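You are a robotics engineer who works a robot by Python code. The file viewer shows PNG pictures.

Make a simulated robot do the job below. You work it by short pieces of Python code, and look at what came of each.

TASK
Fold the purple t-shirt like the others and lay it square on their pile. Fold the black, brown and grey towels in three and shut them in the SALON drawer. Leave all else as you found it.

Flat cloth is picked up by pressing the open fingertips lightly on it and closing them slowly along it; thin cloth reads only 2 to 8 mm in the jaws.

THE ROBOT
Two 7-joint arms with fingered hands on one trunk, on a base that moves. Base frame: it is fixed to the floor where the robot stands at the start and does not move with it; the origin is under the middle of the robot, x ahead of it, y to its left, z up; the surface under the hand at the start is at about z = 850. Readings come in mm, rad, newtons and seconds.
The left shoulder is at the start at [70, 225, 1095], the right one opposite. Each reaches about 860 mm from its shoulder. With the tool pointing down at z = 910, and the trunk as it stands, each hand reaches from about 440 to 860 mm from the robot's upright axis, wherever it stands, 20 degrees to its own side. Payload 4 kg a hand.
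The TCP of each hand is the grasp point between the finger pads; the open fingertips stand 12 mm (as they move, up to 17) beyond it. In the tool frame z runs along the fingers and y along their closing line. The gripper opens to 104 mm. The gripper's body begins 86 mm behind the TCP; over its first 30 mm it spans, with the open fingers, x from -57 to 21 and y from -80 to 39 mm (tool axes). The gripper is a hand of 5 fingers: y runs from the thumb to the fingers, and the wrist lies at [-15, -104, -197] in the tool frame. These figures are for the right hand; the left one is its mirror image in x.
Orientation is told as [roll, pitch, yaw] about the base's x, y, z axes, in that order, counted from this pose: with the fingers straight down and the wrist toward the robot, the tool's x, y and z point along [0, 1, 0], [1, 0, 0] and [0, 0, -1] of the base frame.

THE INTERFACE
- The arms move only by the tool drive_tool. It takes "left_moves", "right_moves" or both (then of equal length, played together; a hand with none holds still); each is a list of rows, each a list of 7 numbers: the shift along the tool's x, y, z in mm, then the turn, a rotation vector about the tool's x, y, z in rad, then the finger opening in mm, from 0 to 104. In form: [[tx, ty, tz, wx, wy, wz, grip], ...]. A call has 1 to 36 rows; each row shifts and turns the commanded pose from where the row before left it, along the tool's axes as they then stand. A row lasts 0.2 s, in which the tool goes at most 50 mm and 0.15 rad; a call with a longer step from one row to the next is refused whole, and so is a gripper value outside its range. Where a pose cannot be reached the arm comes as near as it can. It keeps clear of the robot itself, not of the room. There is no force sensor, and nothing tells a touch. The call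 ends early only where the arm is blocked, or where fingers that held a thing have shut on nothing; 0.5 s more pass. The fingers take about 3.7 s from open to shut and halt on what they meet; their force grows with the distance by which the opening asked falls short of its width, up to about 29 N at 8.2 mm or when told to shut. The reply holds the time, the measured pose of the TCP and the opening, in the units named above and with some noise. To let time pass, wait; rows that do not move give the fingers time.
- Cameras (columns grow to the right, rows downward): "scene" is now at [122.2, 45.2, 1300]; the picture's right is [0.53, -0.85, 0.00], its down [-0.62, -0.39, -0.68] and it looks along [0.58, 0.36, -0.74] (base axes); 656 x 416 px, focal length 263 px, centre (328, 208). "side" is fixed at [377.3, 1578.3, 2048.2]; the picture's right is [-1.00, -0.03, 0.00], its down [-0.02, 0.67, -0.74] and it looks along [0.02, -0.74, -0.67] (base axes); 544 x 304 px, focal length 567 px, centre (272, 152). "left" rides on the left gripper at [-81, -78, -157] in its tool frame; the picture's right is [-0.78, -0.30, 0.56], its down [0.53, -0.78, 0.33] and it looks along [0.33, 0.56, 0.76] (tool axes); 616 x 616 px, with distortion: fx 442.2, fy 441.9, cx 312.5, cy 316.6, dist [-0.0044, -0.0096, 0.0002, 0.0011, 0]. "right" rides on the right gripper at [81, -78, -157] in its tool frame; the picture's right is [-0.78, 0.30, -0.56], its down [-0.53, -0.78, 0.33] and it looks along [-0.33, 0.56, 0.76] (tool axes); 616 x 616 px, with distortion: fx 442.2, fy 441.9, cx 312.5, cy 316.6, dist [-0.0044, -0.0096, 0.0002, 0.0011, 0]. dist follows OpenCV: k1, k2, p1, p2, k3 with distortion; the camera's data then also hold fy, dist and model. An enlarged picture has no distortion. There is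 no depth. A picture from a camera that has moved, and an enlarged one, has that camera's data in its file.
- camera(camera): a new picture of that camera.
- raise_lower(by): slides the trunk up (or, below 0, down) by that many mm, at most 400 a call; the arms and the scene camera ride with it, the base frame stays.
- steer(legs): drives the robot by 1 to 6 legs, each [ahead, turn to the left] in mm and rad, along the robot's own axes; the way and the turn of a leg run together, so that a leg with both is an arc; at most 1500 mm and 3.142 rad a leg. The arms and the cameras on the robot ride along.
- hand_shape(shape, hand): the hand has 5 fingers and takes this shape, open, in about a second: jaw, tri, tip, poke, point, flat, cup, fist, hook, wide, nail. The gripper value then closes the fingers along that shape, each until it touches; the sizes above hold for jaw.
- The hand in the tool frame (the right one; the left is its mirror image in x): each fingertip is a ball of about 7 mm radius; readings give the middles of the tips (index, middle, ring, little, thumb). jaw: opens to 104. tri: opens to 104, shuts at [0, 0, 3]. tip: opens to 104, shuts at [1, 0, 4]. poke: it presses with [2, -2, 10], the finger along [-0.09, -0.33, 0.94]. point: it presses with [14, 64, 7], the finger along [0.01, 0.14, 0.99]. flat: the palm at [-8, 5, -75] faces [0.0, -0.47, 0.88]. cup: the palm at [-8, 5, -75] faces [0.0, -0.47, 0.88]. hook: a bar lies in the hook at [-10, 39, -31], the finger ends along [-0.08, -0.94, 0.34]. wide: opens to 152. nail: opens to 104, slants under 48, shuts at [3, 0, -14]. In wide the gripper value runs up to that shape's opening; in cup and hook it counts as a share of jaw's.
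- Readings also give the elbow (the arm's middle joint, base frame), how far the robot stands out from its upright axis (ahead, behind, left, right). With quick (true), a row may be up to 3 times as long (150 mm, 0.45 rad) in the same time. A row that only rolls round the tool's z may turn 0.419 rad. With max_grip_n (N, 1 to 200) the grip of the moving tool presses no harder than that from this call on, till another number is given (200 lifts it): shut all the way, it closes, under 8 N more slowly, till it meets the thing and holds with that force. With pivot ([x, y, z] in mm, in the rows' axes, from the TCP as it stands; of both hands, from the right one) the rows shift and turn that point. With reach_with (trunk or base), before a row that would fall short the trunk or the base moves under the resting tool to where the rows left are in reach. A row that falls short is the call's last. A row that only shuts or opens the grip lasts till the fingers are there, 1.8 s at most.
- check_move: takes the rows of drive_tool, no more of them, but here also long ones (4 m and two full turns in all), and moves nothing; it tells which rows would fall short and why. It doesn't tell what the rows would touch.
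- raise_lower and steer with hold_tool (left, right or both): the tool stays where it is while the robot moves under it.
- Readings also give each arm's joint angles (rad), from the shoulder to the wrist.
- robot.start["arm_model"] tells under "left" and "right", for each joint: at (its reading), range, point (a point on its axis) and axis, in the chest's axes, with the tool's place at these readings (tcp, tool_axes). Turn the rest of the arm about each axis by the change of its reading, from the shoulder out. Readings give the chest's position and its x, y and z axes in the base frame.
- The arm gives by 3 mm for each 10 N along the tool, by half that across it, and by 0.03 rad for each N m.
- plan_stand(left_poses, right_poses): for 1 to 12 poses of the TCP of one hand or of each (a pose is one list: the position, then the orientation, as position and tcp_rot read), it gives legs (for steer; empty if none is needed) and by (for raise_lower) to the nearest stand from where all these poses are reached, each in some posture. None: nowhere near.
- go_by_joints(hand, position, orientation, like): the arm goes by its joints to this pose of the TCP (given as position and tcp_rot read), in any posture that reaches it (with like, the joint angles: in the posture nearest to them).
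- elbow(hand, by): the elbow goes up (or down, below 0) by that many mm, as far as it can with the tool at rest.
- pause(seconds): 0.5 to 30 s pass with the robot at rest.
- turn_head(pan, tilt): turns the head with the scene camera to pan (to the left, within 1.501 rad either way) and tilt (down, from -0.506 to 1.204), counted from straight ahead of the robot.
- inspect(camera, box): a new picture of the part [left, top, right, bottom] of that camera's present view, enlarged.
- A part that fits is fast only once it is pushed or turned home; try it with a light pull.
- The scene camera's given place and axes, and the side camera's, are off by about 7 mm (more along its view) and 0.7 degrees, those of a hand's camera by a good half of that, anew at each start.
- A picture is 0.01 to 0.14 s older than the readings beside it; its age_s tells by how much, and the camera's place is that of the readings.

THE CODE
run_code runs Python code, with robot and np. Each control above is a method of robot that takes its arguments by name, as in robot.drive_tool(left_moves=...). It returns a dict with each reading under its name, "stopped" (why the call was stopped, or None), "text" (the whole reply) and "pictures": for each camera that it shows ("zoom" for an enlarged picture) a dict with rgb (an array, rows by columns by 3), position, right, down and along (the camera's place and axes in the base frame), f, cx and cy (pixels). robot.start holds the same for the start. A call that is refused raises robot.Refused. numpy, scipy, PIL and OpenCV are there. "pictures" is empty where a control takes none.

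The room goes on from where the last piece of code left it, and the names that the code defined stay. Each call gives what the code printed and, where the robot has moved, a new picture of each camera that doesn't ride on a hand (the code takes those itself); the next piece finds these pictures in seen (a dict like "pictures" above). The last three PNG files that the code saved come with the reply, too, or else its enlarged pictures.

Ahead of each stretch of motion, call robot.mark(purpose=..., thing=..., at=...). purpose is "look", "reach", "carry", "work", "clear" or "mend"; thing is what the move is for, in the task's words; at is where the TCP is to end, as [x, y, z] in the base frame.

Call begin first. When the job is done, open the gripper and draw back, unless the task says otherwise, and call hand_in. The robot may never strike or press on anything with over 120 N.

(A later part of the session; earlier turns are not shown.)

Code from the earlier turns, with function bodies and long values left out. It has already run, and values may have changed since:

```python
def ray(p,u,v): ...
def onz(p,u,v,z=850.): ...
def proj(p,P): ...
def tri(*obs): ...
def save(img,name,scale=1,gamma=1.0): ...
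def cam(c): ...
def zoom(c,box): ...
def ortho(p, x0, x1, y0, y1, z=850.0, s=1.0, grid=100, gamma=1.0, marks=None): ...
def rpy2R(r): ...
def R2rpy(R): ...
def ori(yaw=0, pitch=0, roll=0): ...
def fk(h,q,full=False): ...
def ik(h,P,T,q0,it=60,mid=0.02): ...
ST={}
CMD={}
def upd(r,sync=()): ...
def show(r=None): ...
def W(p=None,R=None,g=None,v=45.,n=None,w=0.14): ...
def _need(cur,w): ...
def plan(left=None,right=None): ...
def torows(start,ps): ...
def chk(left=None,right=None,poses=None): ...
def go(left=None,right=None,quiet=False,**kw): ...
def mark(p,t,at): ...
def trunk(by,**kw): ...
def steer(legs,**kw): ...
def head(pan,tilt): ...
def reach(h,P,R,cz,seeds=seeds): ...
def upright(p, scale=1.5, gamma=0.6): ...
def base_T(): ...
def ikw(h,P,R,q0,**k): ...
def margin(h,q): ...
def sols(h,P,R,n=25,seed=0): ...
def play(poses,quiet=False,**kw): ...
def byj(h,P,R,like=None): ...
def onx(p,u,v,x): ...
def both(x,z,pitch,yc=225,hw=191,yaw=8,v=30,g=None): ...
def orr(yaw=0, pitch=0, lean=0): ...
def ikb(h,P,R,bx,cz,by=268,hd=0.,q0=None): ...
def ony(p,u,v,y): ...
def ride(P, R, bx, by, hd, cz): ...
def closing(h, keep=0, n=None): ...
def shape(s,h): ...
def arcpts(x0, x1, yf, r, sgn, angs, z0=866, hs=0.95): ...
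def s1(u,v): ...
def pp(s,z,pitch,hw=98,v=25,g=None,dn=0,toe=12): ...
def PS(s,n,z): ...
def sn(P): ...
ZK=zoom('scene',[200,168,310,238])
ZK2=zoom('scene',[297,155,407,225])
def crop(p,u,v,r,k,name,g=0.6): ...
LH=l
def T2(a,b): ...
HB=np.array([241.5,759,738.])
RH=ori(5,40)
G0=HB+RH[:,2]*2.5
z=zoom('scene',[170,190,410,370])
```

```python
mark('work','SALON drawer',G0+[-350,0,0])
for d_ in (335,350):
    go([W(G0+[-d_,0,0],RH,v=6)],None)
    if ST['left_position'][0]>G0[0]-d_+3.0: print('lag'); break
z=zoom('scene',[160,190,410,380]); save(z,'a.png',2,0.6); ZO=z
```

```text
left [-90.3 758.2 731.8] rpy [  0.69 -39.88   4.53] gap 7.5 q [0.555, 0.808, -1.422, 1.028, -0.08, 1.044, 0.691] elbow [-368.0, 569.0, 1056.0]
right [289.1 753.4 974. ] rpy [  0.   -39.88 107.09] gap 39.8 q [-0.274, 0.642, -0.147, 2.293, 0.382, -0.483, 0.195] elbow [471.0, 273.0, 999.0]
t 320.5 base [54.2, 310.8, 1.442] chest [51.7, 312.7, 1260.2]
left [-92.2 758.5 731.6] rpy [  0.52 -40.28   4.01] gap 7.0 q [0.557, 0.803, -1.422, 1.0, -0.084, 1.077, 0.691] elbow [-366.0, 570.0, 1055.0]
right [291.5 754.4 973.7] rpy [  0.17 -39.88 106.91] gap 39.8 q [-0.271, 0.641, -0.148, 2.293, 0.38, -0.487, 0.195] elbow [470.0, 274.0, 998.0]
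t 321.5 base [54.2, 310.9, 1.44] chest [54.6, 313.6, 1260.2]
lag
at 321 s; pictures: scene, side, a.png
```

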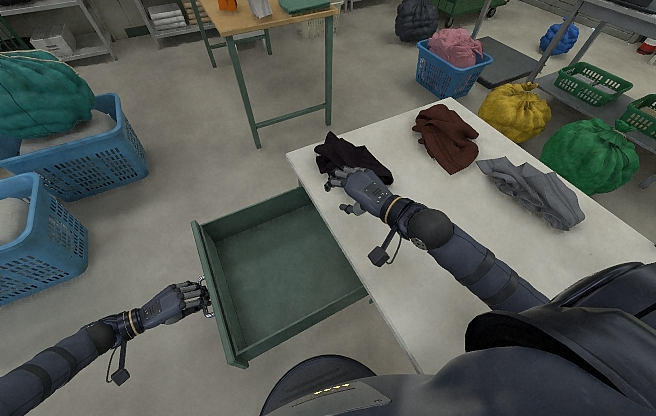

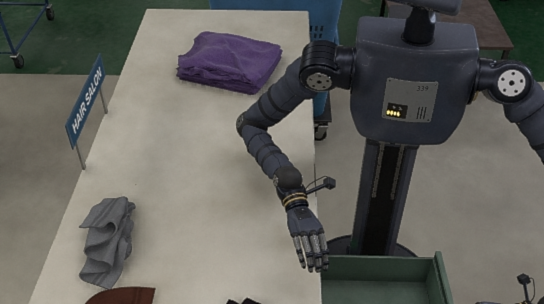

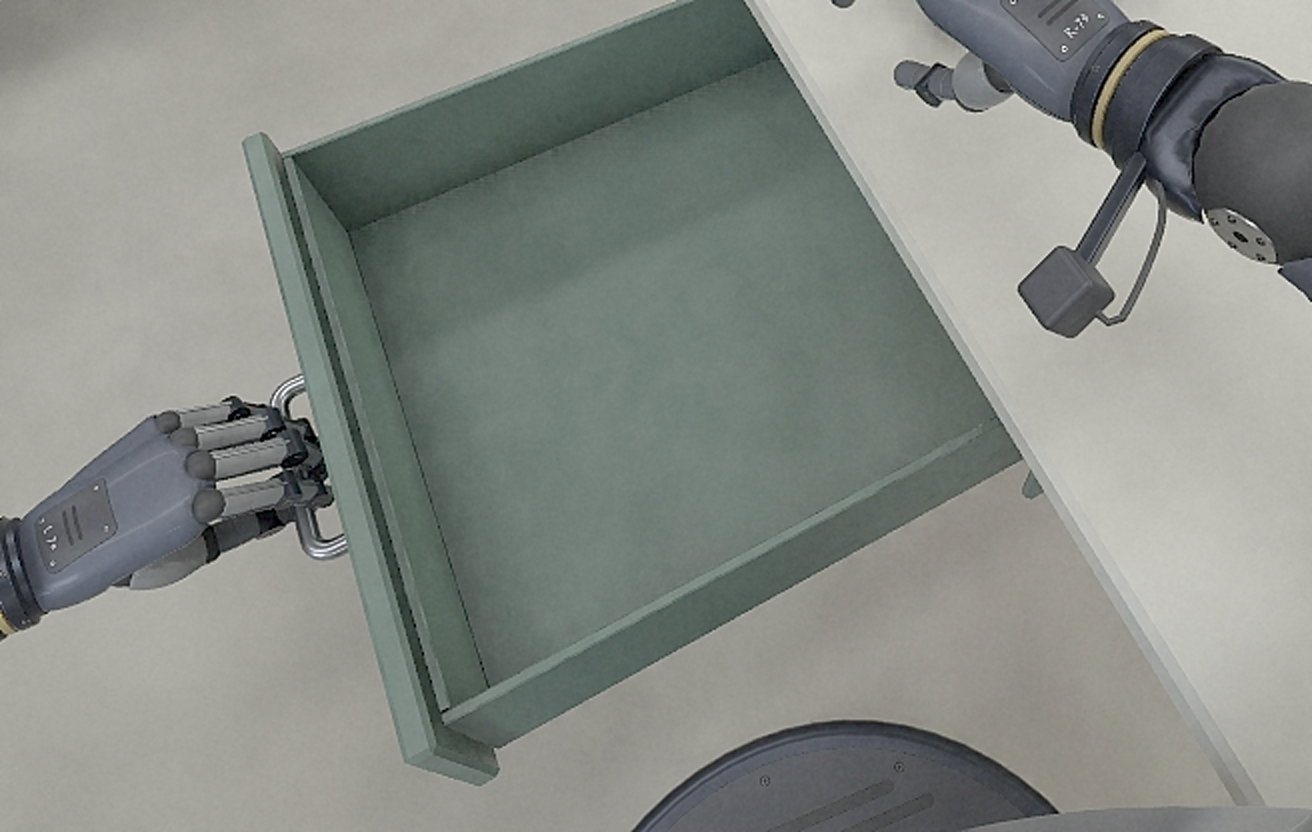

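```python
G1=G0+[-332,0,0]
mark('clear','SALON drawer',[-110,770,960])
go([W(G1,RH,v=12),W(G1,RH,g=32,n=5),W(G1-RH[:,2]*45,RH,g=36,v=20),W([-120,790,880],ori(35,30),g=40,v=40),W([-60,830,990],ori(68,25),g=44,v=40)],None)
z=zoom('scene',[160,190,410,380]); ZO=z
a=ortho(ZK,300,560,720,1080,z=858,s=2.2,grid=50,gamma=0.4); b=ortho(ZK2,300,560,720,1080,z=858,s=2.2,grid=50,gamma=0.4)
save(np.vstack([a,b]),'a.png')
uv,_=proj(LH,np.array([[440,800,870.]])); print(uv)
save(np.ascontiguousarray(LH['rgb'][150:280,170:360]),'b.png',6,0.4)
r=cam('right'); save(r,'r.png',1.5,0.45)
```

```text
left [-73.6 831.6 993.5] rpy [  0.23 -24.69  68.93] gap 43.5 q [0.209, 0.887, -0.506, 2.323, 0.225, -1.018, 0.771] elbow [-402.0, 504.0, 1052.0]
right [289.2 752.7 974.3] rpy [  0.   -39.99 107.09] gap 39.8 q [-0.274, 0.641, -0.148, 2.295, 0.38, -0.487, 0.195] elbow [470.0, 274.0, 998.0]
t 325.9 base [54.2, 310.8, 1.442] chest [52.3, 311.6, 1259.8]
[[289.7  198.44]]
at 326 s; pictures: scene, side, a.png, b.png, r.png
```

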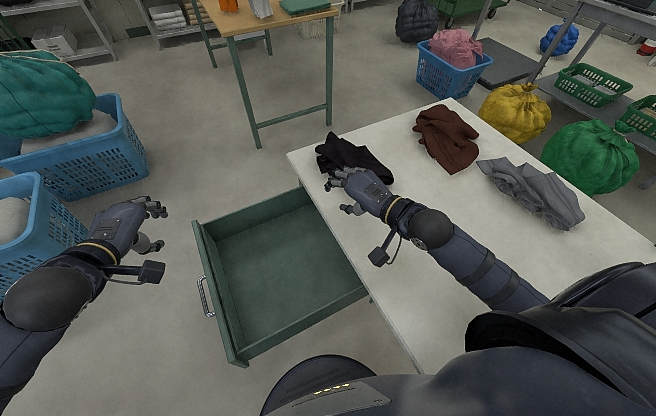

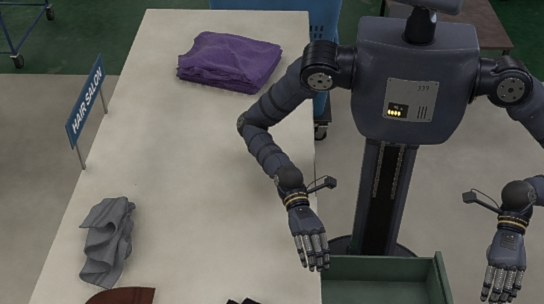

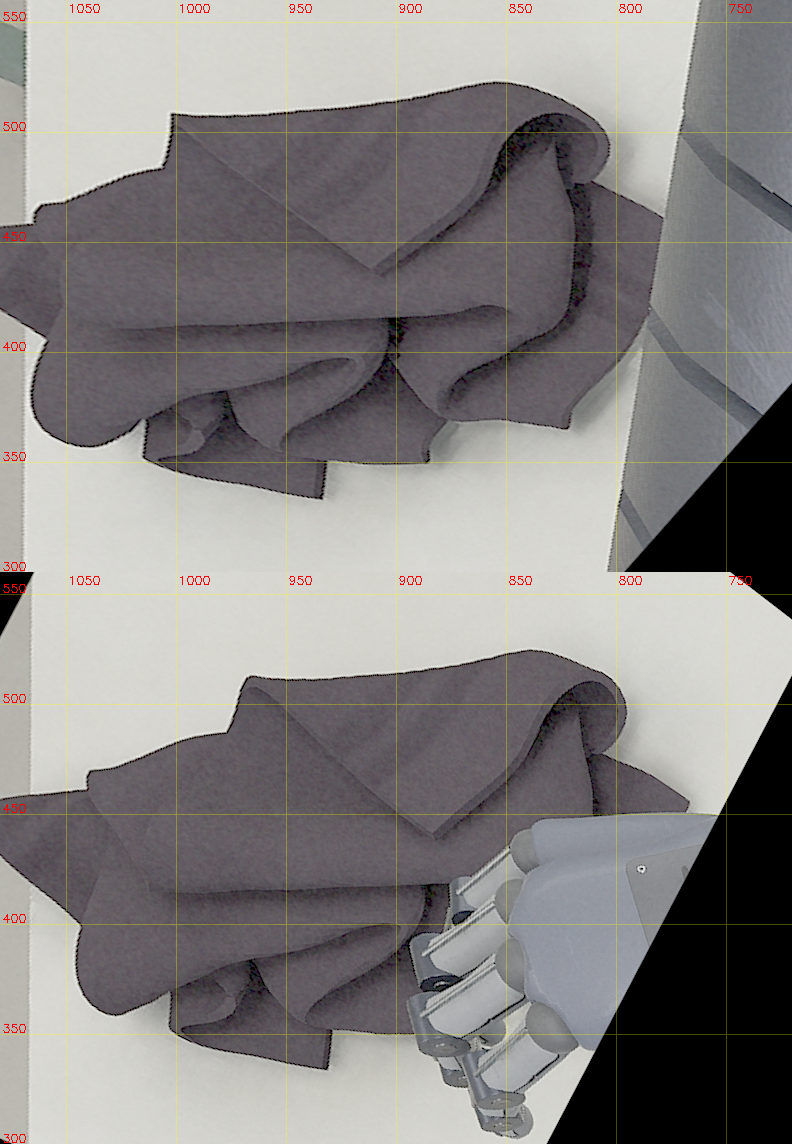

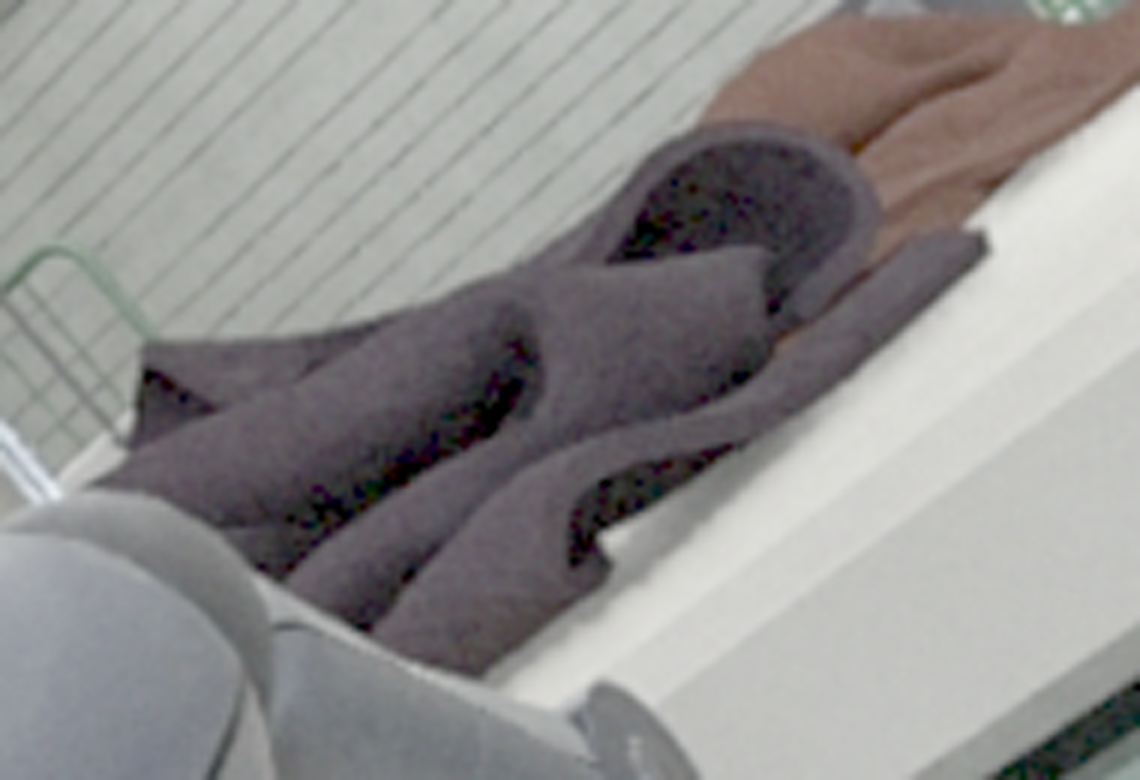

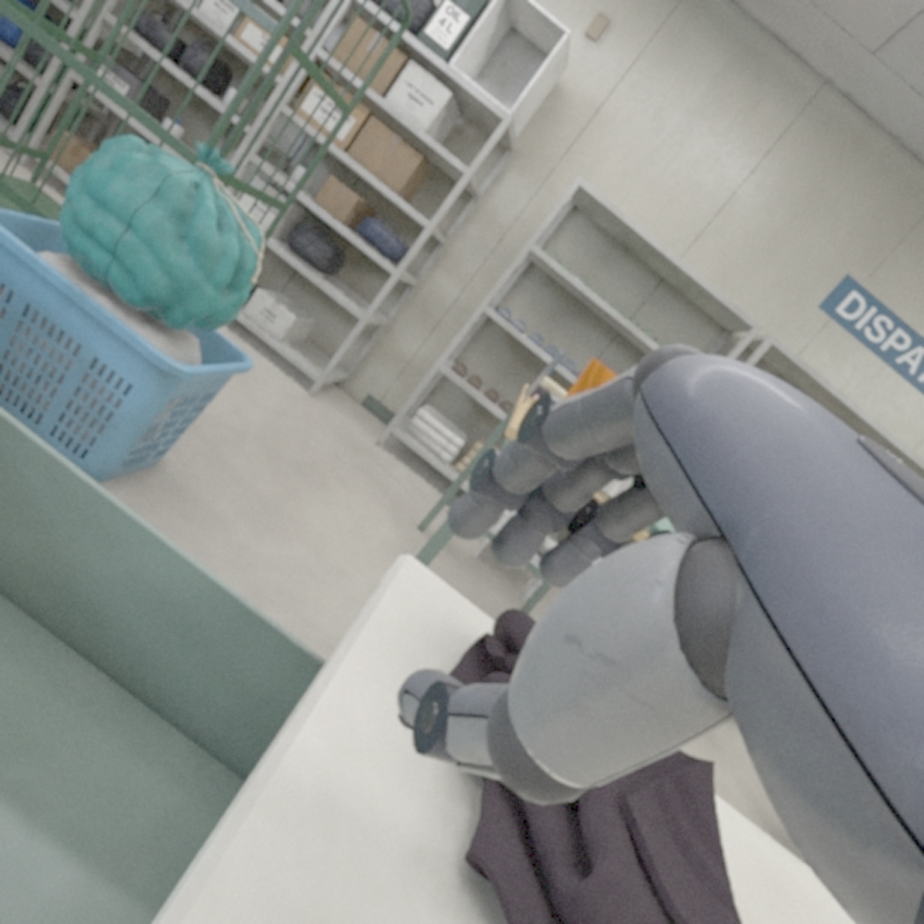

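```python
print(CMD['left'][0],ST['left_position'])
CMD['left'][0]=np.array(ST['left_position'],float); CMD['left'][1]=rpy2R(ST['left_tcp_rot'])
RA=ori(58,48); E=np.array([450,819,915.])
pre=E-RA[:,2]*70
mark('reach','black towel',pre)
ws=[W([350,745,985],ori(85,44),g=38,v=35),W(pre,RA,g=36,v=30)]
r=chk(None,ws+[W(E,RA)])
go(None,ws)
r=cam('right'); save(r,'r.png',1.5,0.45); R1p=r
z=zoom('scene',[300,125,420,205]); save(z,'a.png',2,0.4)
```

```text
[-73.6 831.6 993.5] [-73.6, 831.6, 993.5]
check 9 rows: every row is in reach
right fingertips at the last pose, as now bent (base frame): [[456.0, 841.0, 932.0], [470.0, 832.0, 932.0], [483.0, 821.0, 936.0], [491.0, 807.0, 945.0], [441.0, 806.0, 892.0]]
left [-74.5 832.4 992.3] rpy [  0.17 -24.58  68.81] gap 43.5 q [0.209, 0.887, -0.508, 2.32, 0.225, -1.014, 0.77] elbow [-402.0, 504.0, 1052.0]
right [422.1 774.9 961.6] rpy [  0.  -47.9  58.1] gap 37.0 q [-0.251, -0.147, 0.112, 2.161, -0.67, -0.475, 0.524] elbow [230.0, 296.0, 938.0]
t 327.6 base [54.2, 310.8, 1.442] chest [51.1, 312.2, 1259.5]
at 328 s; pictures: scene, side, r.png, a.png
```

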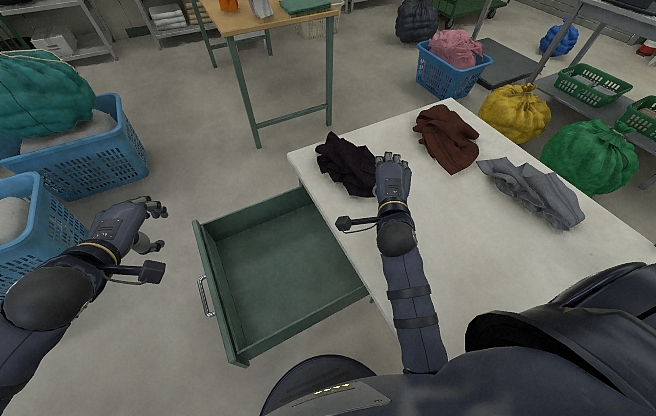

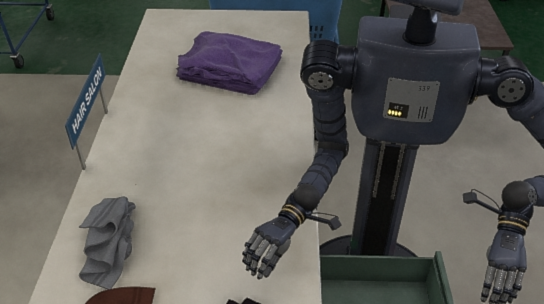

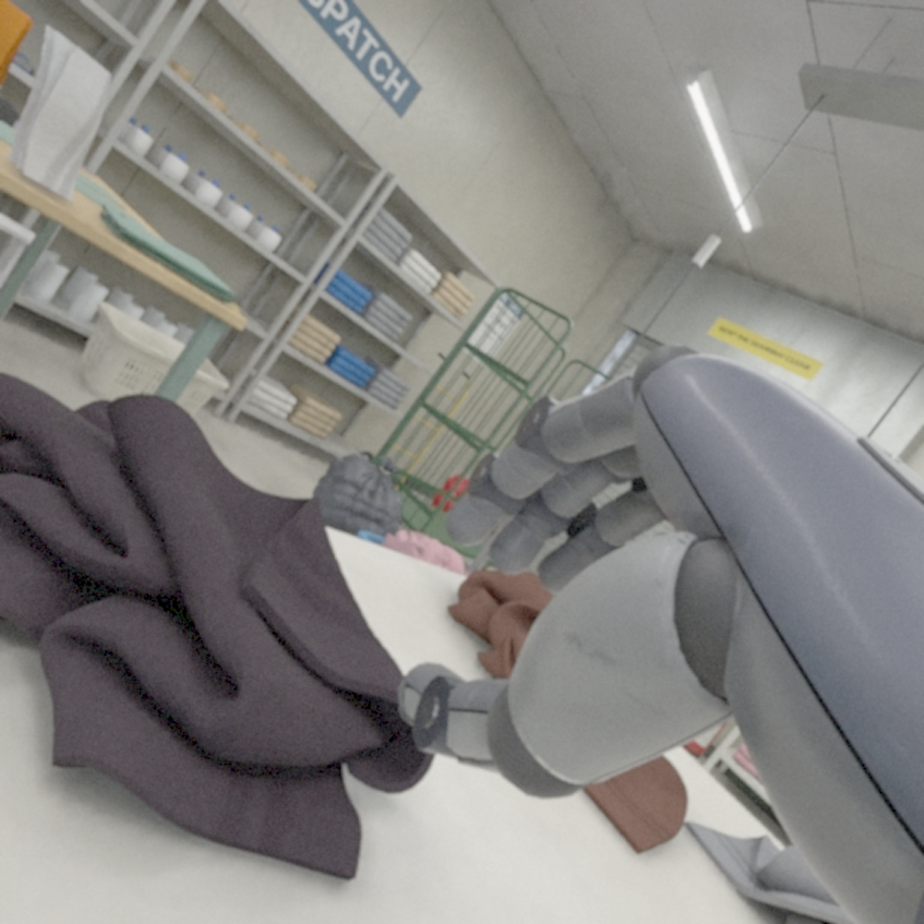

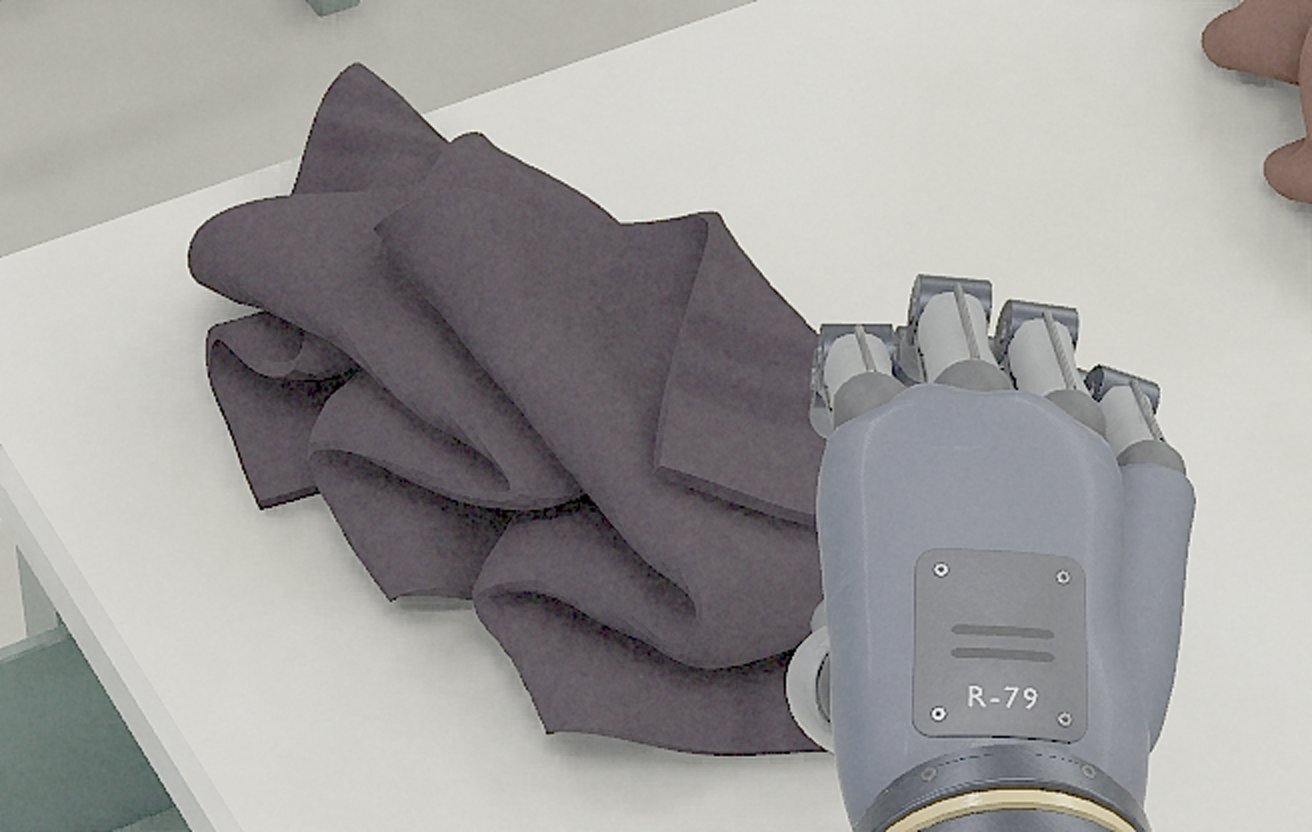

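```python
zr=zoom('right',[80,310,360,600]); save(zr,'r.png',1.7,0.4); ZK3=z
print(zr['rgb'].shape)
P,R=np.array(ST['right_position']),CMD['right'][1]
for t in (ST['right_fingertips'][0],ST['right_fingertips'][4]):
    Q=P+R@np.array(t); print(Q,np.round(proj(z,Q[None])[0]*2),np.round(proj(r,Q[None])[0]*1.5))
print('A',tri((r,245/1.5,590/1.5),(z,657/2,467/2)))
print('B',tri((r,354/1.5,876/1.5),(ZK2,967/2,788/2)))
print('pk',tri((r,316/1.5,499/1.5),(z,712/2,214/2)))
print('kink',tri((r,55/1.5,764/1.5),(z,548/2,733/2)))
```

```text
(616, 616, 3)
[427.64 794.34 977.49] [[845. 406.]] [[467. 520.]]
[414.15 762.   939.99] [[850. 616.]] [[428. 684.]]
A (array([423.18, 856.25, 900.48]), [1.8, 1.8])
B (array([456.01, 765.1 , 857.78]), [1.0, 1.0])
pk (array([476.72, 915.07, 923.57]), [3.0, 3.0])
kink (array([371.03, 820.52, 852.53]), [1.8, 1.8])
at 328 s; pictures: r.png
```

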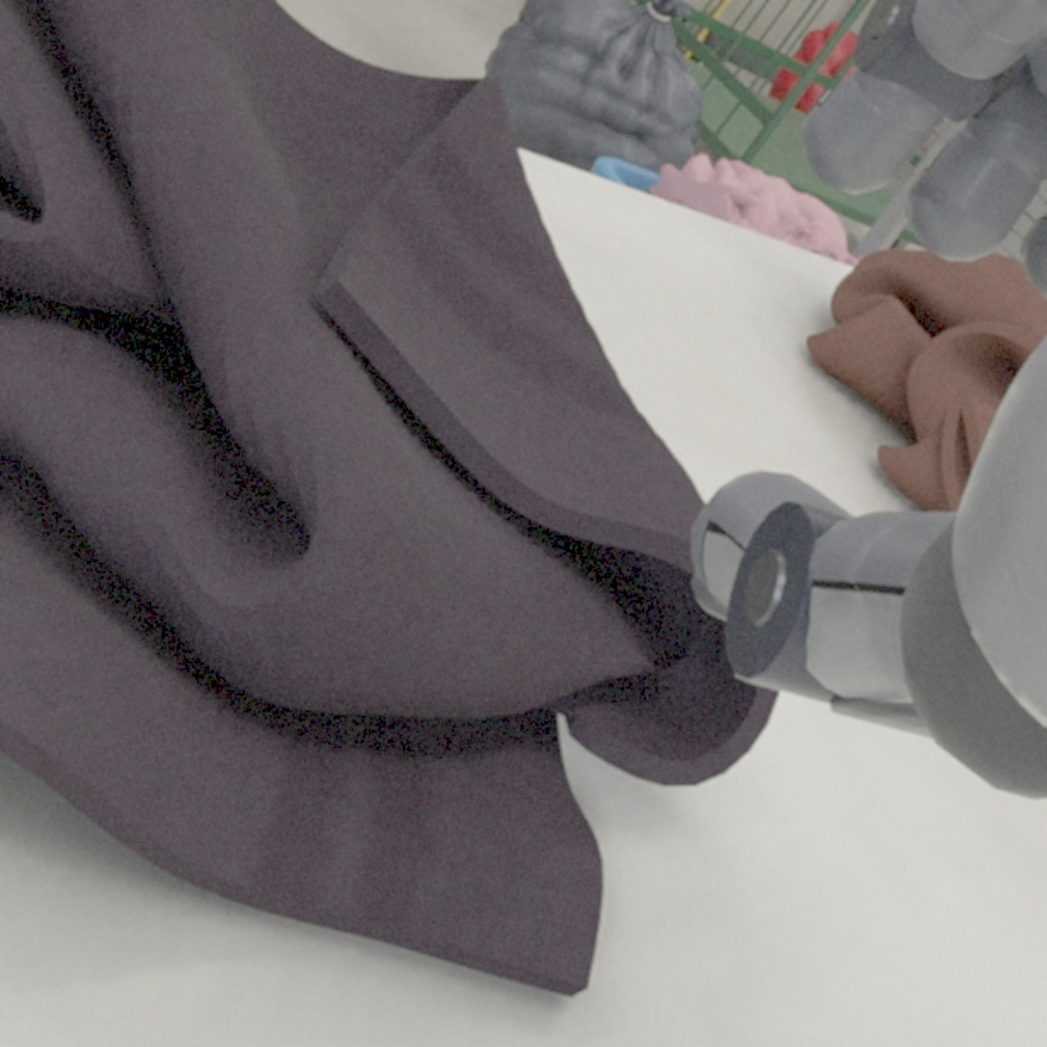

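```python
def curve3(p1,pts1,k1,p2,pts2,k2):
    # for each point of curve 1 find the best-matching point on the polyline of curve 2
    out=[]
    pl=np.array(pts2,float); dense=np.concatenate([np.linspace(pl[i],pl[i+1],40) for i in range(len(pl)-1)])
    for a_ in pts1:
        best=None
        for b_ in dense:
            P,e=tri((p1,a_[0]/k1,a_[1]/k1),(p2,b_[0]/k2,b_[1]/k2))
            o1,d1=ray(p1,a_[0]/k1,a_[1]/k1); dist=np.linalg.norm(np.cross(P-o1,d1/np.linalg.norm(d1)))
            if best is None or dist<best[0]: best=(dist,P)
        out.append(best[1]); print(a_,np.round(best[1],1),round(best[0],2))
    return np.array(out)
print('flap edge'); curve3(zr,[(325,292),(380,360),(450,440),(520,500),(600,535),(680,553)],1.7,ZK2,[(700,515),(780,540),(860,565),(920,562),(970,565),(1020,575),(1050,605)],2)
print('B long edge'); curve3(zr,[(578,988),(480,960),(380,937),(280,910),(180,872),(80,800)],1.7,ZK3,[(548,733),(600,735),(660,745),(720,753),(820,751),(900,748)],2)
print('overhang'); curve3(zr,[(200,650),(300,705),(400,715),(500,712),(560,700)],1.7,ZK,[(560,580),(620,578),(680,595),(740,608),(800,595),(860,565),(915,528),(950,492)],2)
```

```text
flap edge
(325, 292) [420.  850.8 904. ] 0.06
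(380, 360) [431.5 844.  898.3] 0.08
(450, 440) [445.4 834.8 892.2] 0.06
(520, 500) [457.7 825.6 889.3] 0.04
(600, 535) [472.2 818.9 889.2] 0.05
(680, 553) [479.2 808.9 895.4] 0.02
B long edge
(578, 988) [445.4 761.4 866. ] 2.29
(480, 960) [451.6 776.8 847.8] 0.01
(380, 937) [439.5 784.9 845. ] 0.05
(280, 910) [425.7 791.6 844.7] 0.1
(180, 872) [410.5 797.  847.5] 0.05
(80, 800) [392.4 801.6 856.8] 0.09
overhang
(200, 650) [418.1 825.4 857.3] 0.04
(300, 705) [467.1 846.4 825.8] 1.7
(400, 715) [419.3 791.9 883.1] 2.27
(500, 712) [411.7 774.4 901.7] 2.0
(560, 700) [438.4 785.1 890.5] 1.19
at 328 s; pictures: none, as the robot has not moved
```

```python
for zz in (854,857,860):
    print(zz,[np.round(onz(zr,a_/1.7,b_/1.7,zz)[:2],1) for a_,b_ in [(578,985),(480,958),(380,935),(598,860),(560,740)]])
print('scene',onz(ZK2,966/2,785/2,856),onz(ZK2,967/2,725/2,856),onz(ZK2,950/2,650/2,856))
print(tri((zr,578/1.7,985/1.7),(ZK2,966/2,785/2)))
Bc=onz(zr,578/1.7,985/1.7,856)
ea=np.array([-0.90,0.43,0]); eb=np.array([0.43,0.90,0])
RB=ori(64,8); PB=Bc+ea*15+eb*5; PB[2]=863
print(PB, ikw('right',PB,RB,np.array(ST['right_joint angles'])))
ws=[W(PB+[-6,-12,45],ori(62,20),g=26,v=25),W(PB+[-2,-4,14],RB,g=25,v=15)]
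rr=chk(None,ws+[W(PB,RB)])
```

```text
854 [array([459.5, 766.3]), array([444.6, 773.2]), array([430. , 779.1]), array([477.4, 785.2]), array([484.7, 808.7])]
857 [array([455.7, 764.5]), array([441.1, 771.2]), array([426.8, 777.1]), array([473.2, 783. ]), array([480.4, 806.1])]
860 [array([451.9, 762.7]), array([437.6, 769.3]), array([423.6, 775. ]), array([469.1, 780.9]), array([476.2, 803.5])]
scene [457.22 767.97 856.  ] [468.69 784.51 856.  ] [478.87 808.24 856.  ]
(array([457.13, 766.49, 856.13]), [1.3, 1.3])
[445.58 776.04 863.  ] (array([-0.  ,  0.25,  0.07,  1.97,  0.01, -1.23,  0.35]), np.float64(0.010686389183104944), np.float64(2.201313014891521e-05))
check 8 rows: every row is in reach
right fingertips at the last pose, as now bent (base frame): [[451.0, 802.0, 862.0], [466.0, 795.0, 862.0], [482.0, 788.0, 866.0], [494.0, 782.0, 879.0], [434.0, 754.0, 856.0]]
at 328 s; pictures: scene, side
```

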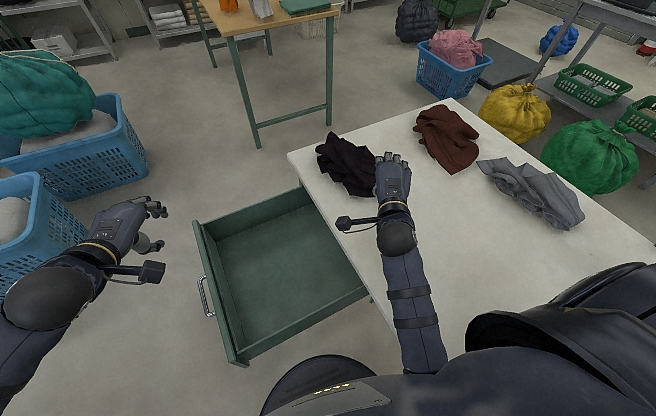

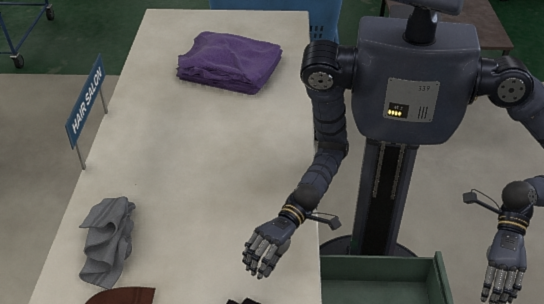

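```python
mark('reach','black towel',PB)
go(None,ws+[W(PB,RB,g=25,v=8)])
zr=zoom('right',[130,280,410,560]); save(zr,'a.png',1.3,0.4)
go(None,closing('right',0))
zr=zoom('right',[130,280,410,560]); save(zr,'r.png',1.3,0.4)
```

```text
left [-74.4 831.4 993.4] rpy [  0.17 -24.69  68.7 ] gap 43.5 q [0.211, 0.887, -0.508, 2.32, 0.225, -1.014, 0.77] elbow [-402.0, 504.0, 1052.0]
right [445.4 775.9 865.8] rpy [ 0.17 -8.02 64.11] gap 24.4 q [0.002, 0.311, 0.03, 1.97, 0.028, -1.237, 0.415] elbow [387.0, 358.0, 946.0]
t 329.7 base [54.2, 310.8, 1.442] chest [51.2, 310.6, 1259.8]
left [-74.2 831.6 993.2] rpy [  0.17 -24.69  68.7 ] gap 43.5 q [0.211, 0.887, -0.508, 2.32, 0.225, -1.014, 0.77] elbow [-402.0, 504.0, 1052.0]
right [445.7 775.9 864.5] rpy [ 0.11 -8.02 64.  ] gap 0.0 q [-0.002, 0.311, 0.03, 1.97, 0.024, -1.234, 0.415] elbow [387.0, 358.0, 946.0]
t 333.1 base [54.2, 310.8, 1.442] chest [51.4, 311.0, 1259.7]
at 333 s; pictures: scene, side, a.png, r.png
```

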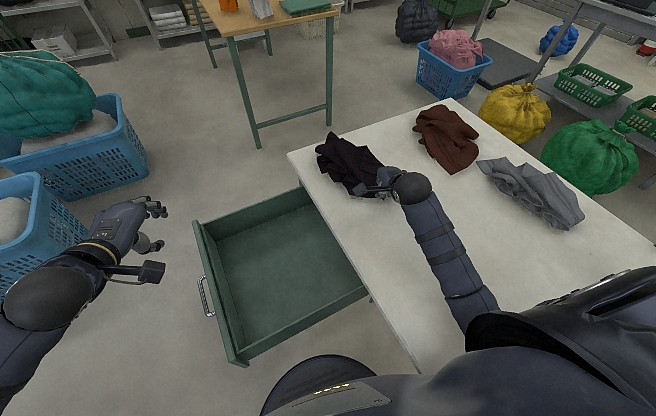

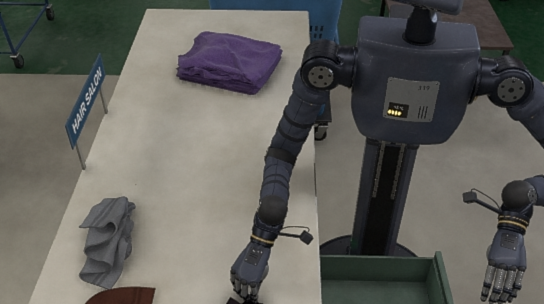

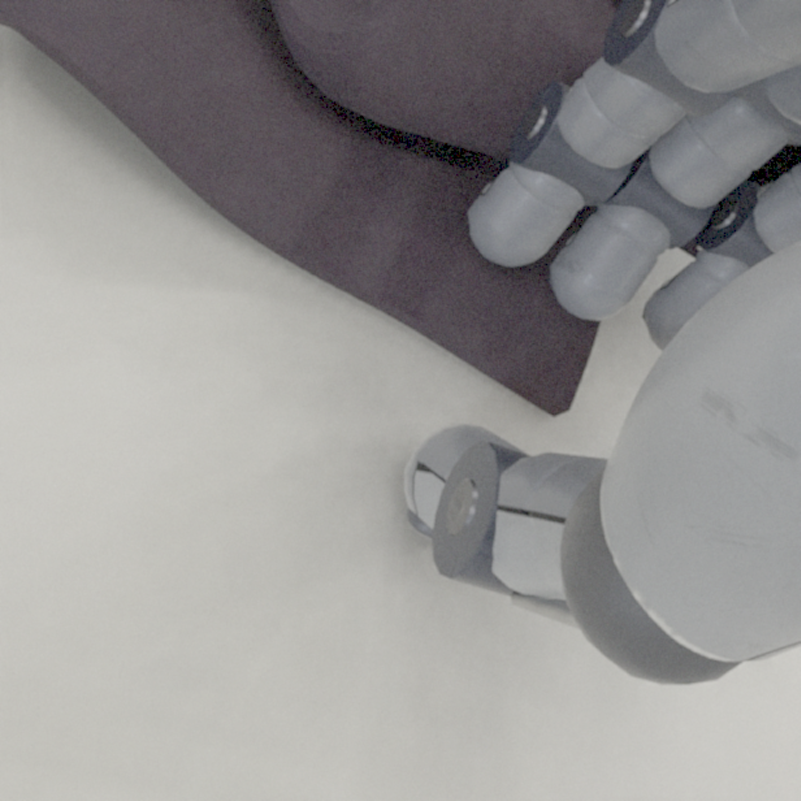

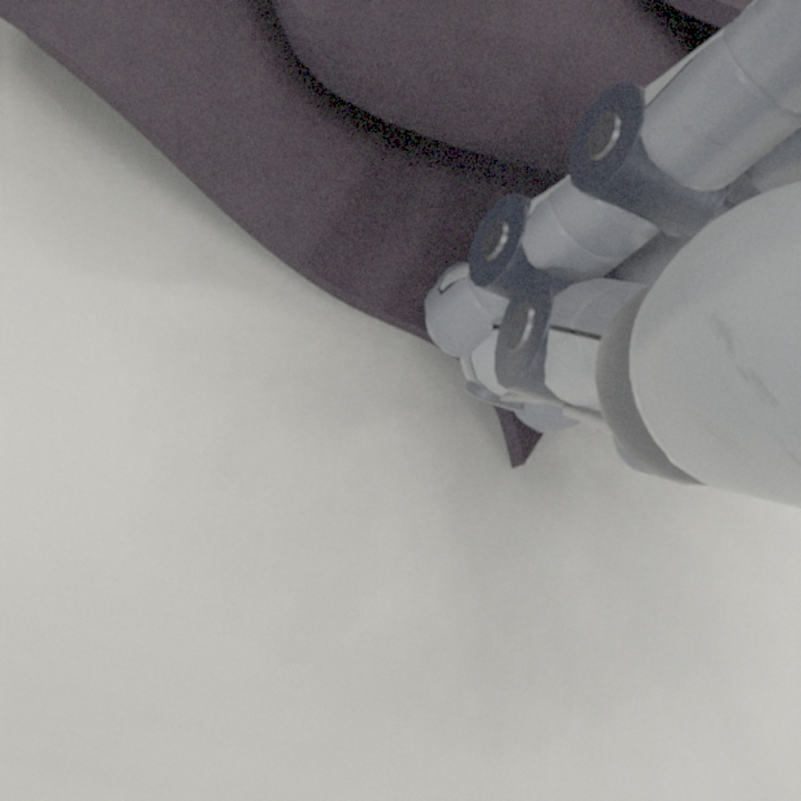

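```python
mark('carry','black towel',PB+[-4,-8,32])
go(None,[W(PB+[-4,-8,32],RB,v=12)])
zr=zoom('right',[80,280,410,610]); save(zr,'r.png',1.5,0.4)
```

```text
left [-74.  831.9 993.1] rpy [  0.29 -24.69  68.7 ] gap 43.5 q [0.211, 0.888, -0.508, 2.32, 0.225, -1.014, 0.77] elbow [-402.0, 504.0, 1052.0]
right [441.3 769.  895.1] rpy [ 0.11 -7.91 64.  ] gap 0.0 q [0.016, 0.319, 0.038, 2.059, 0.042, -1.34, 0.408] elbow [391.0, 362.0, 947.0]
t 334.8 base [54.2, 310.8, 1.442] chest [51.7, 311.5, 1259.7]
at 335 s; pictures: scene, side, r.png
```

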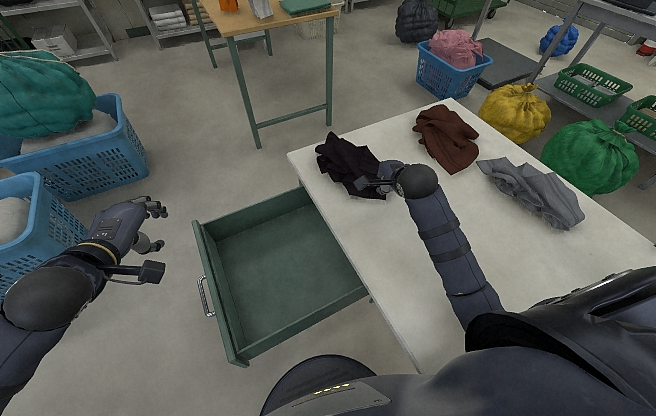

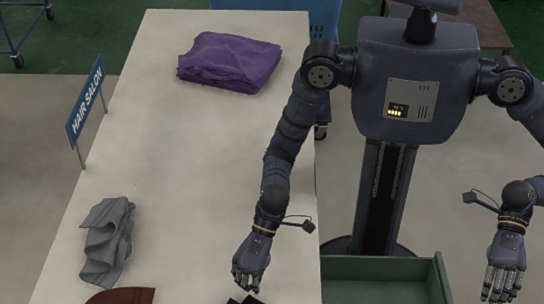

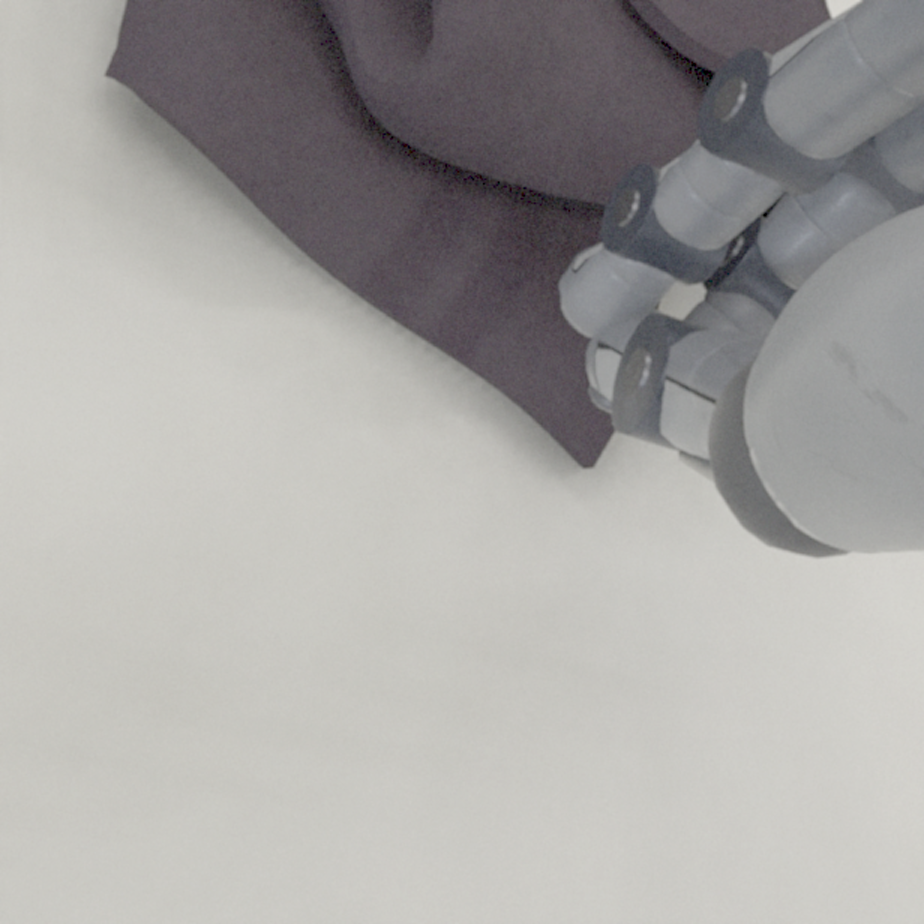

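```python
Ra=cam('right')
RA=ori(56,14); PA=np.array([449,860,911.])
mark('mend','black towel',PA+[-8,-12,45])
go(None,[W([440,800,945],ori(60,11),g=20,v=25),W(PA+[-8,-12,45],RA,g=36,v=20,n=4)])
Rb=cam('right')
save(Ra,'a.png',1.6,0.4); save(Rb,'b.png',1.6,0.4)
```

```text
left [-73.9 831.8 993.1] rpy [  0.29 -24.69  68.7 ] gap 43.5 q [0.211, 0.887, -0.508, 2.32, 0.225, -1.014, 0.768] elbow [-402.0, 504.0, 1052.0]
right [440.2 849.2 956.1] rpy [  0.   -13.92  55.92] gap 31.9 q [0.297, 0.232, -0.063, 1.92, -0.185, -1.426, 0.508] elbow [373.0, 454.0, 958.0]
t 336.8 base [54.2, 310.8, 1.442] chest [51.8, 311.3, 1259.7]
at 337 s; pictures: scene, side, a.png, b.png
```

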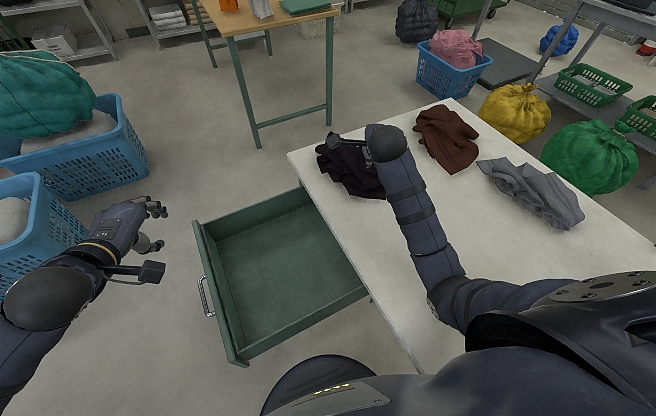

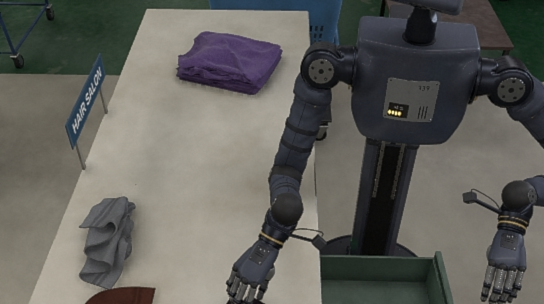

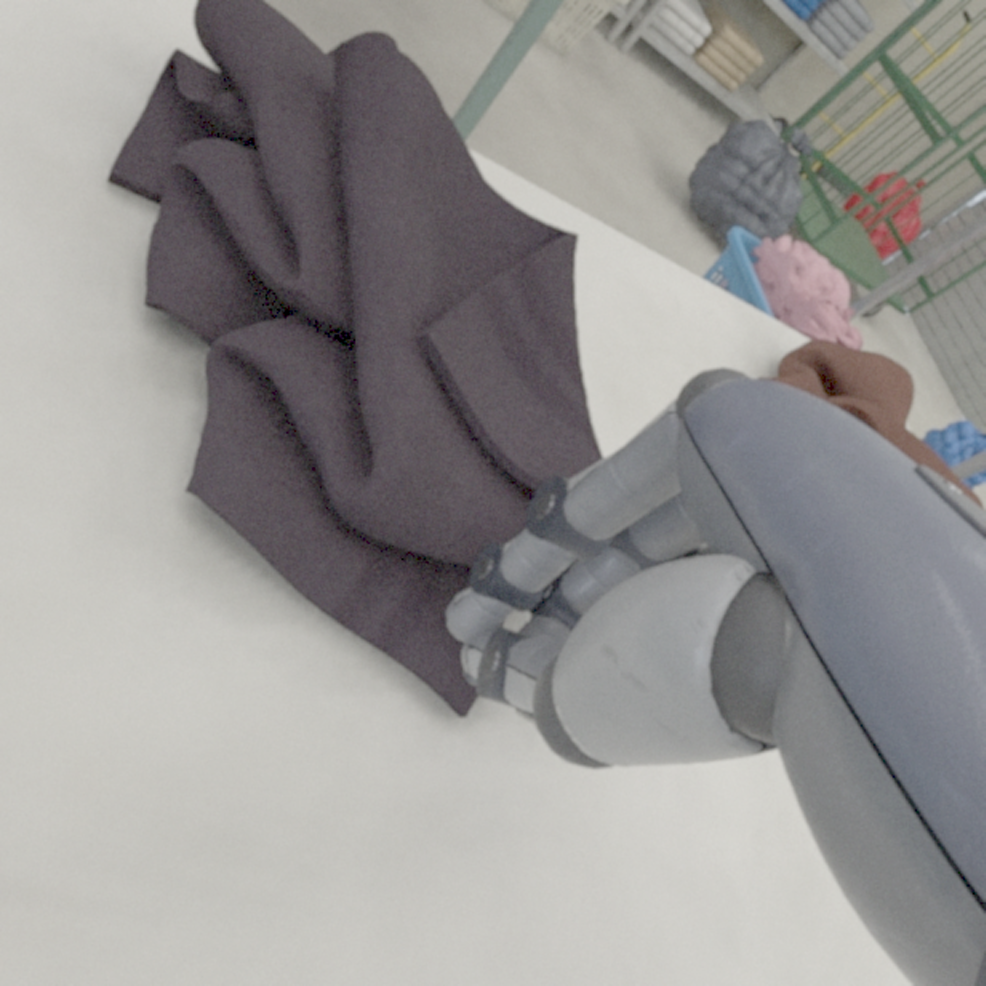

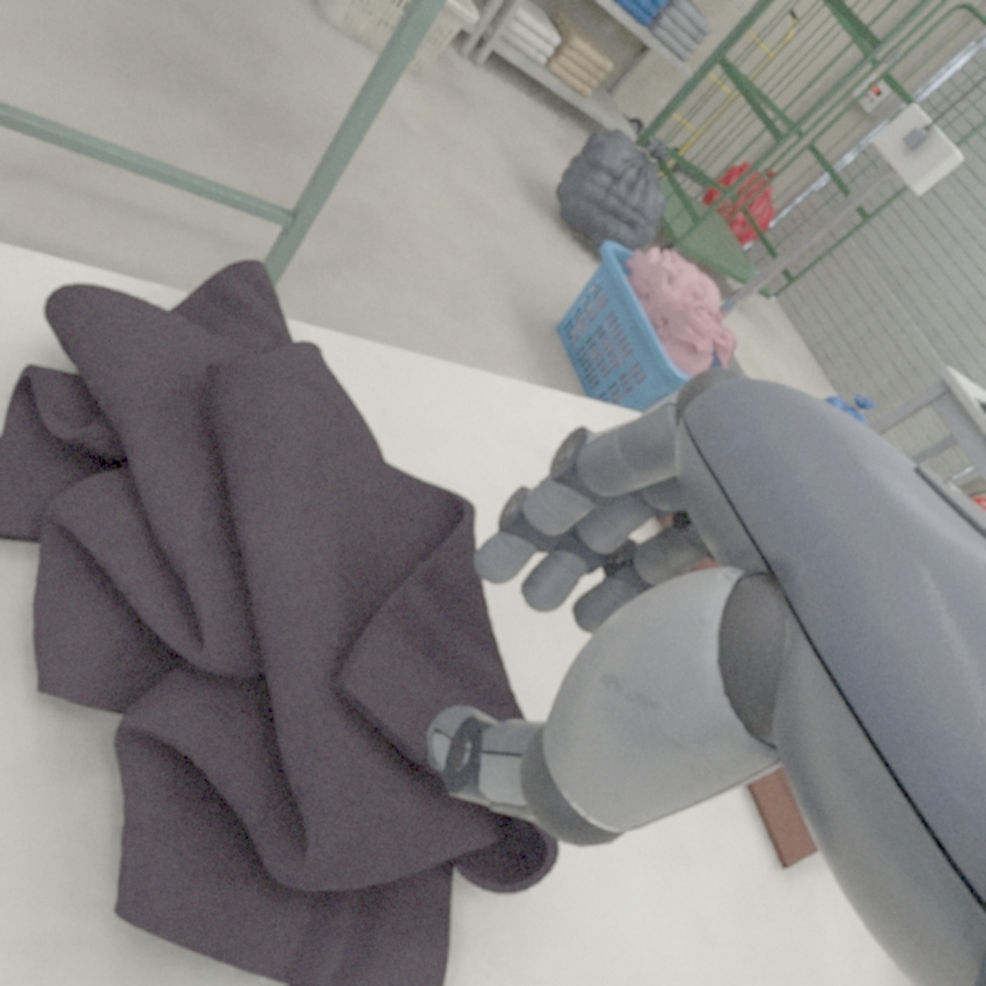

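```python
print('A',tri((Ra,424/1.6,333/1.6),(Rb,337/1.6,683/1.6)))
print('pk',tri((Ra,575/1.6,235/1.6),(Rb,473/1.6,505/1.6)))
print('kink',tri((Ra,188/1.6,488/1.6),(Rb,117/1.6,912/1.6)))
curve3(Rb,[(360,705),(390,735),(420,760)],1.6,Ra,[(428,338),(445,380),(470,425),(500,460),(535,485)],1.6)
curve3(Rb,[(475,560),(490,630),(510,690)],1.6,Ra,[(575,235),(574,290),(580,370),(590,420),(603,460)],1.6)
```

```text
A (array([420.4 , 855.82, 907.55]), [0.5, 0.5])
pk (array([479.95, 911.02, 925.77]), [0.2, 0.2])
kink (array([368.38, 815.12, 864.37]), [0.3, 0.3])
(360, 705) [428.9 849.7 902.6] 0.03
(390, 735) [442.4 840.9 894.4] 0.02
(420, 760) [452.6 831.7 892.7] 0.02
(475, 560) [453.4 877.8 945. ] 0.2
(490, 630) [476.9 865.2 917.4] 0.01
(510, 690) [490.8 847.1 903.4] 0.01
at 337 s; pictures: none, as the robot has not moved
```

```python
RA=ori(52,17); PA=np.array([451,869.5,913.])
mark('mend','black towel',PA)
go(None,[W(PA+[-2,-2,18],RA,g=33,v=15),W(PA,RA,g=33,v=8)],quiet=True)
zr=zoom('right',[130,250,430,550]); save(zr,'a.png',1.3,0.4)
go(None,closing('right',0))
zr=zoom('right',[130,250,430,550]); save(zr,'r.png',1.3,0.4)
```

```text
left [-74.  831.9 993. ] rpy [  0.29 -24.69  68.7 ] gap 43.5 q [0.211, 0.887, -0.508, 2.32, 0.225, -1.014, 0.768] elbow [-402.0, 504.0, 1052.0]
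right [450.9 870.8 913. ] rpy [ -0.17 -17.02  52.31] gap 0.0 q [0.276, 0.201, -0.082, 1.768, -0.312, -1.246, 0.62] elbow [362.0, 450.0, 954.0]
t 342.3 base [54.2, 310.8, 1.442] chest [51.6, 311.5, 1259.7]
at 342 s; pictures: scene, side, a.png, r.png
```

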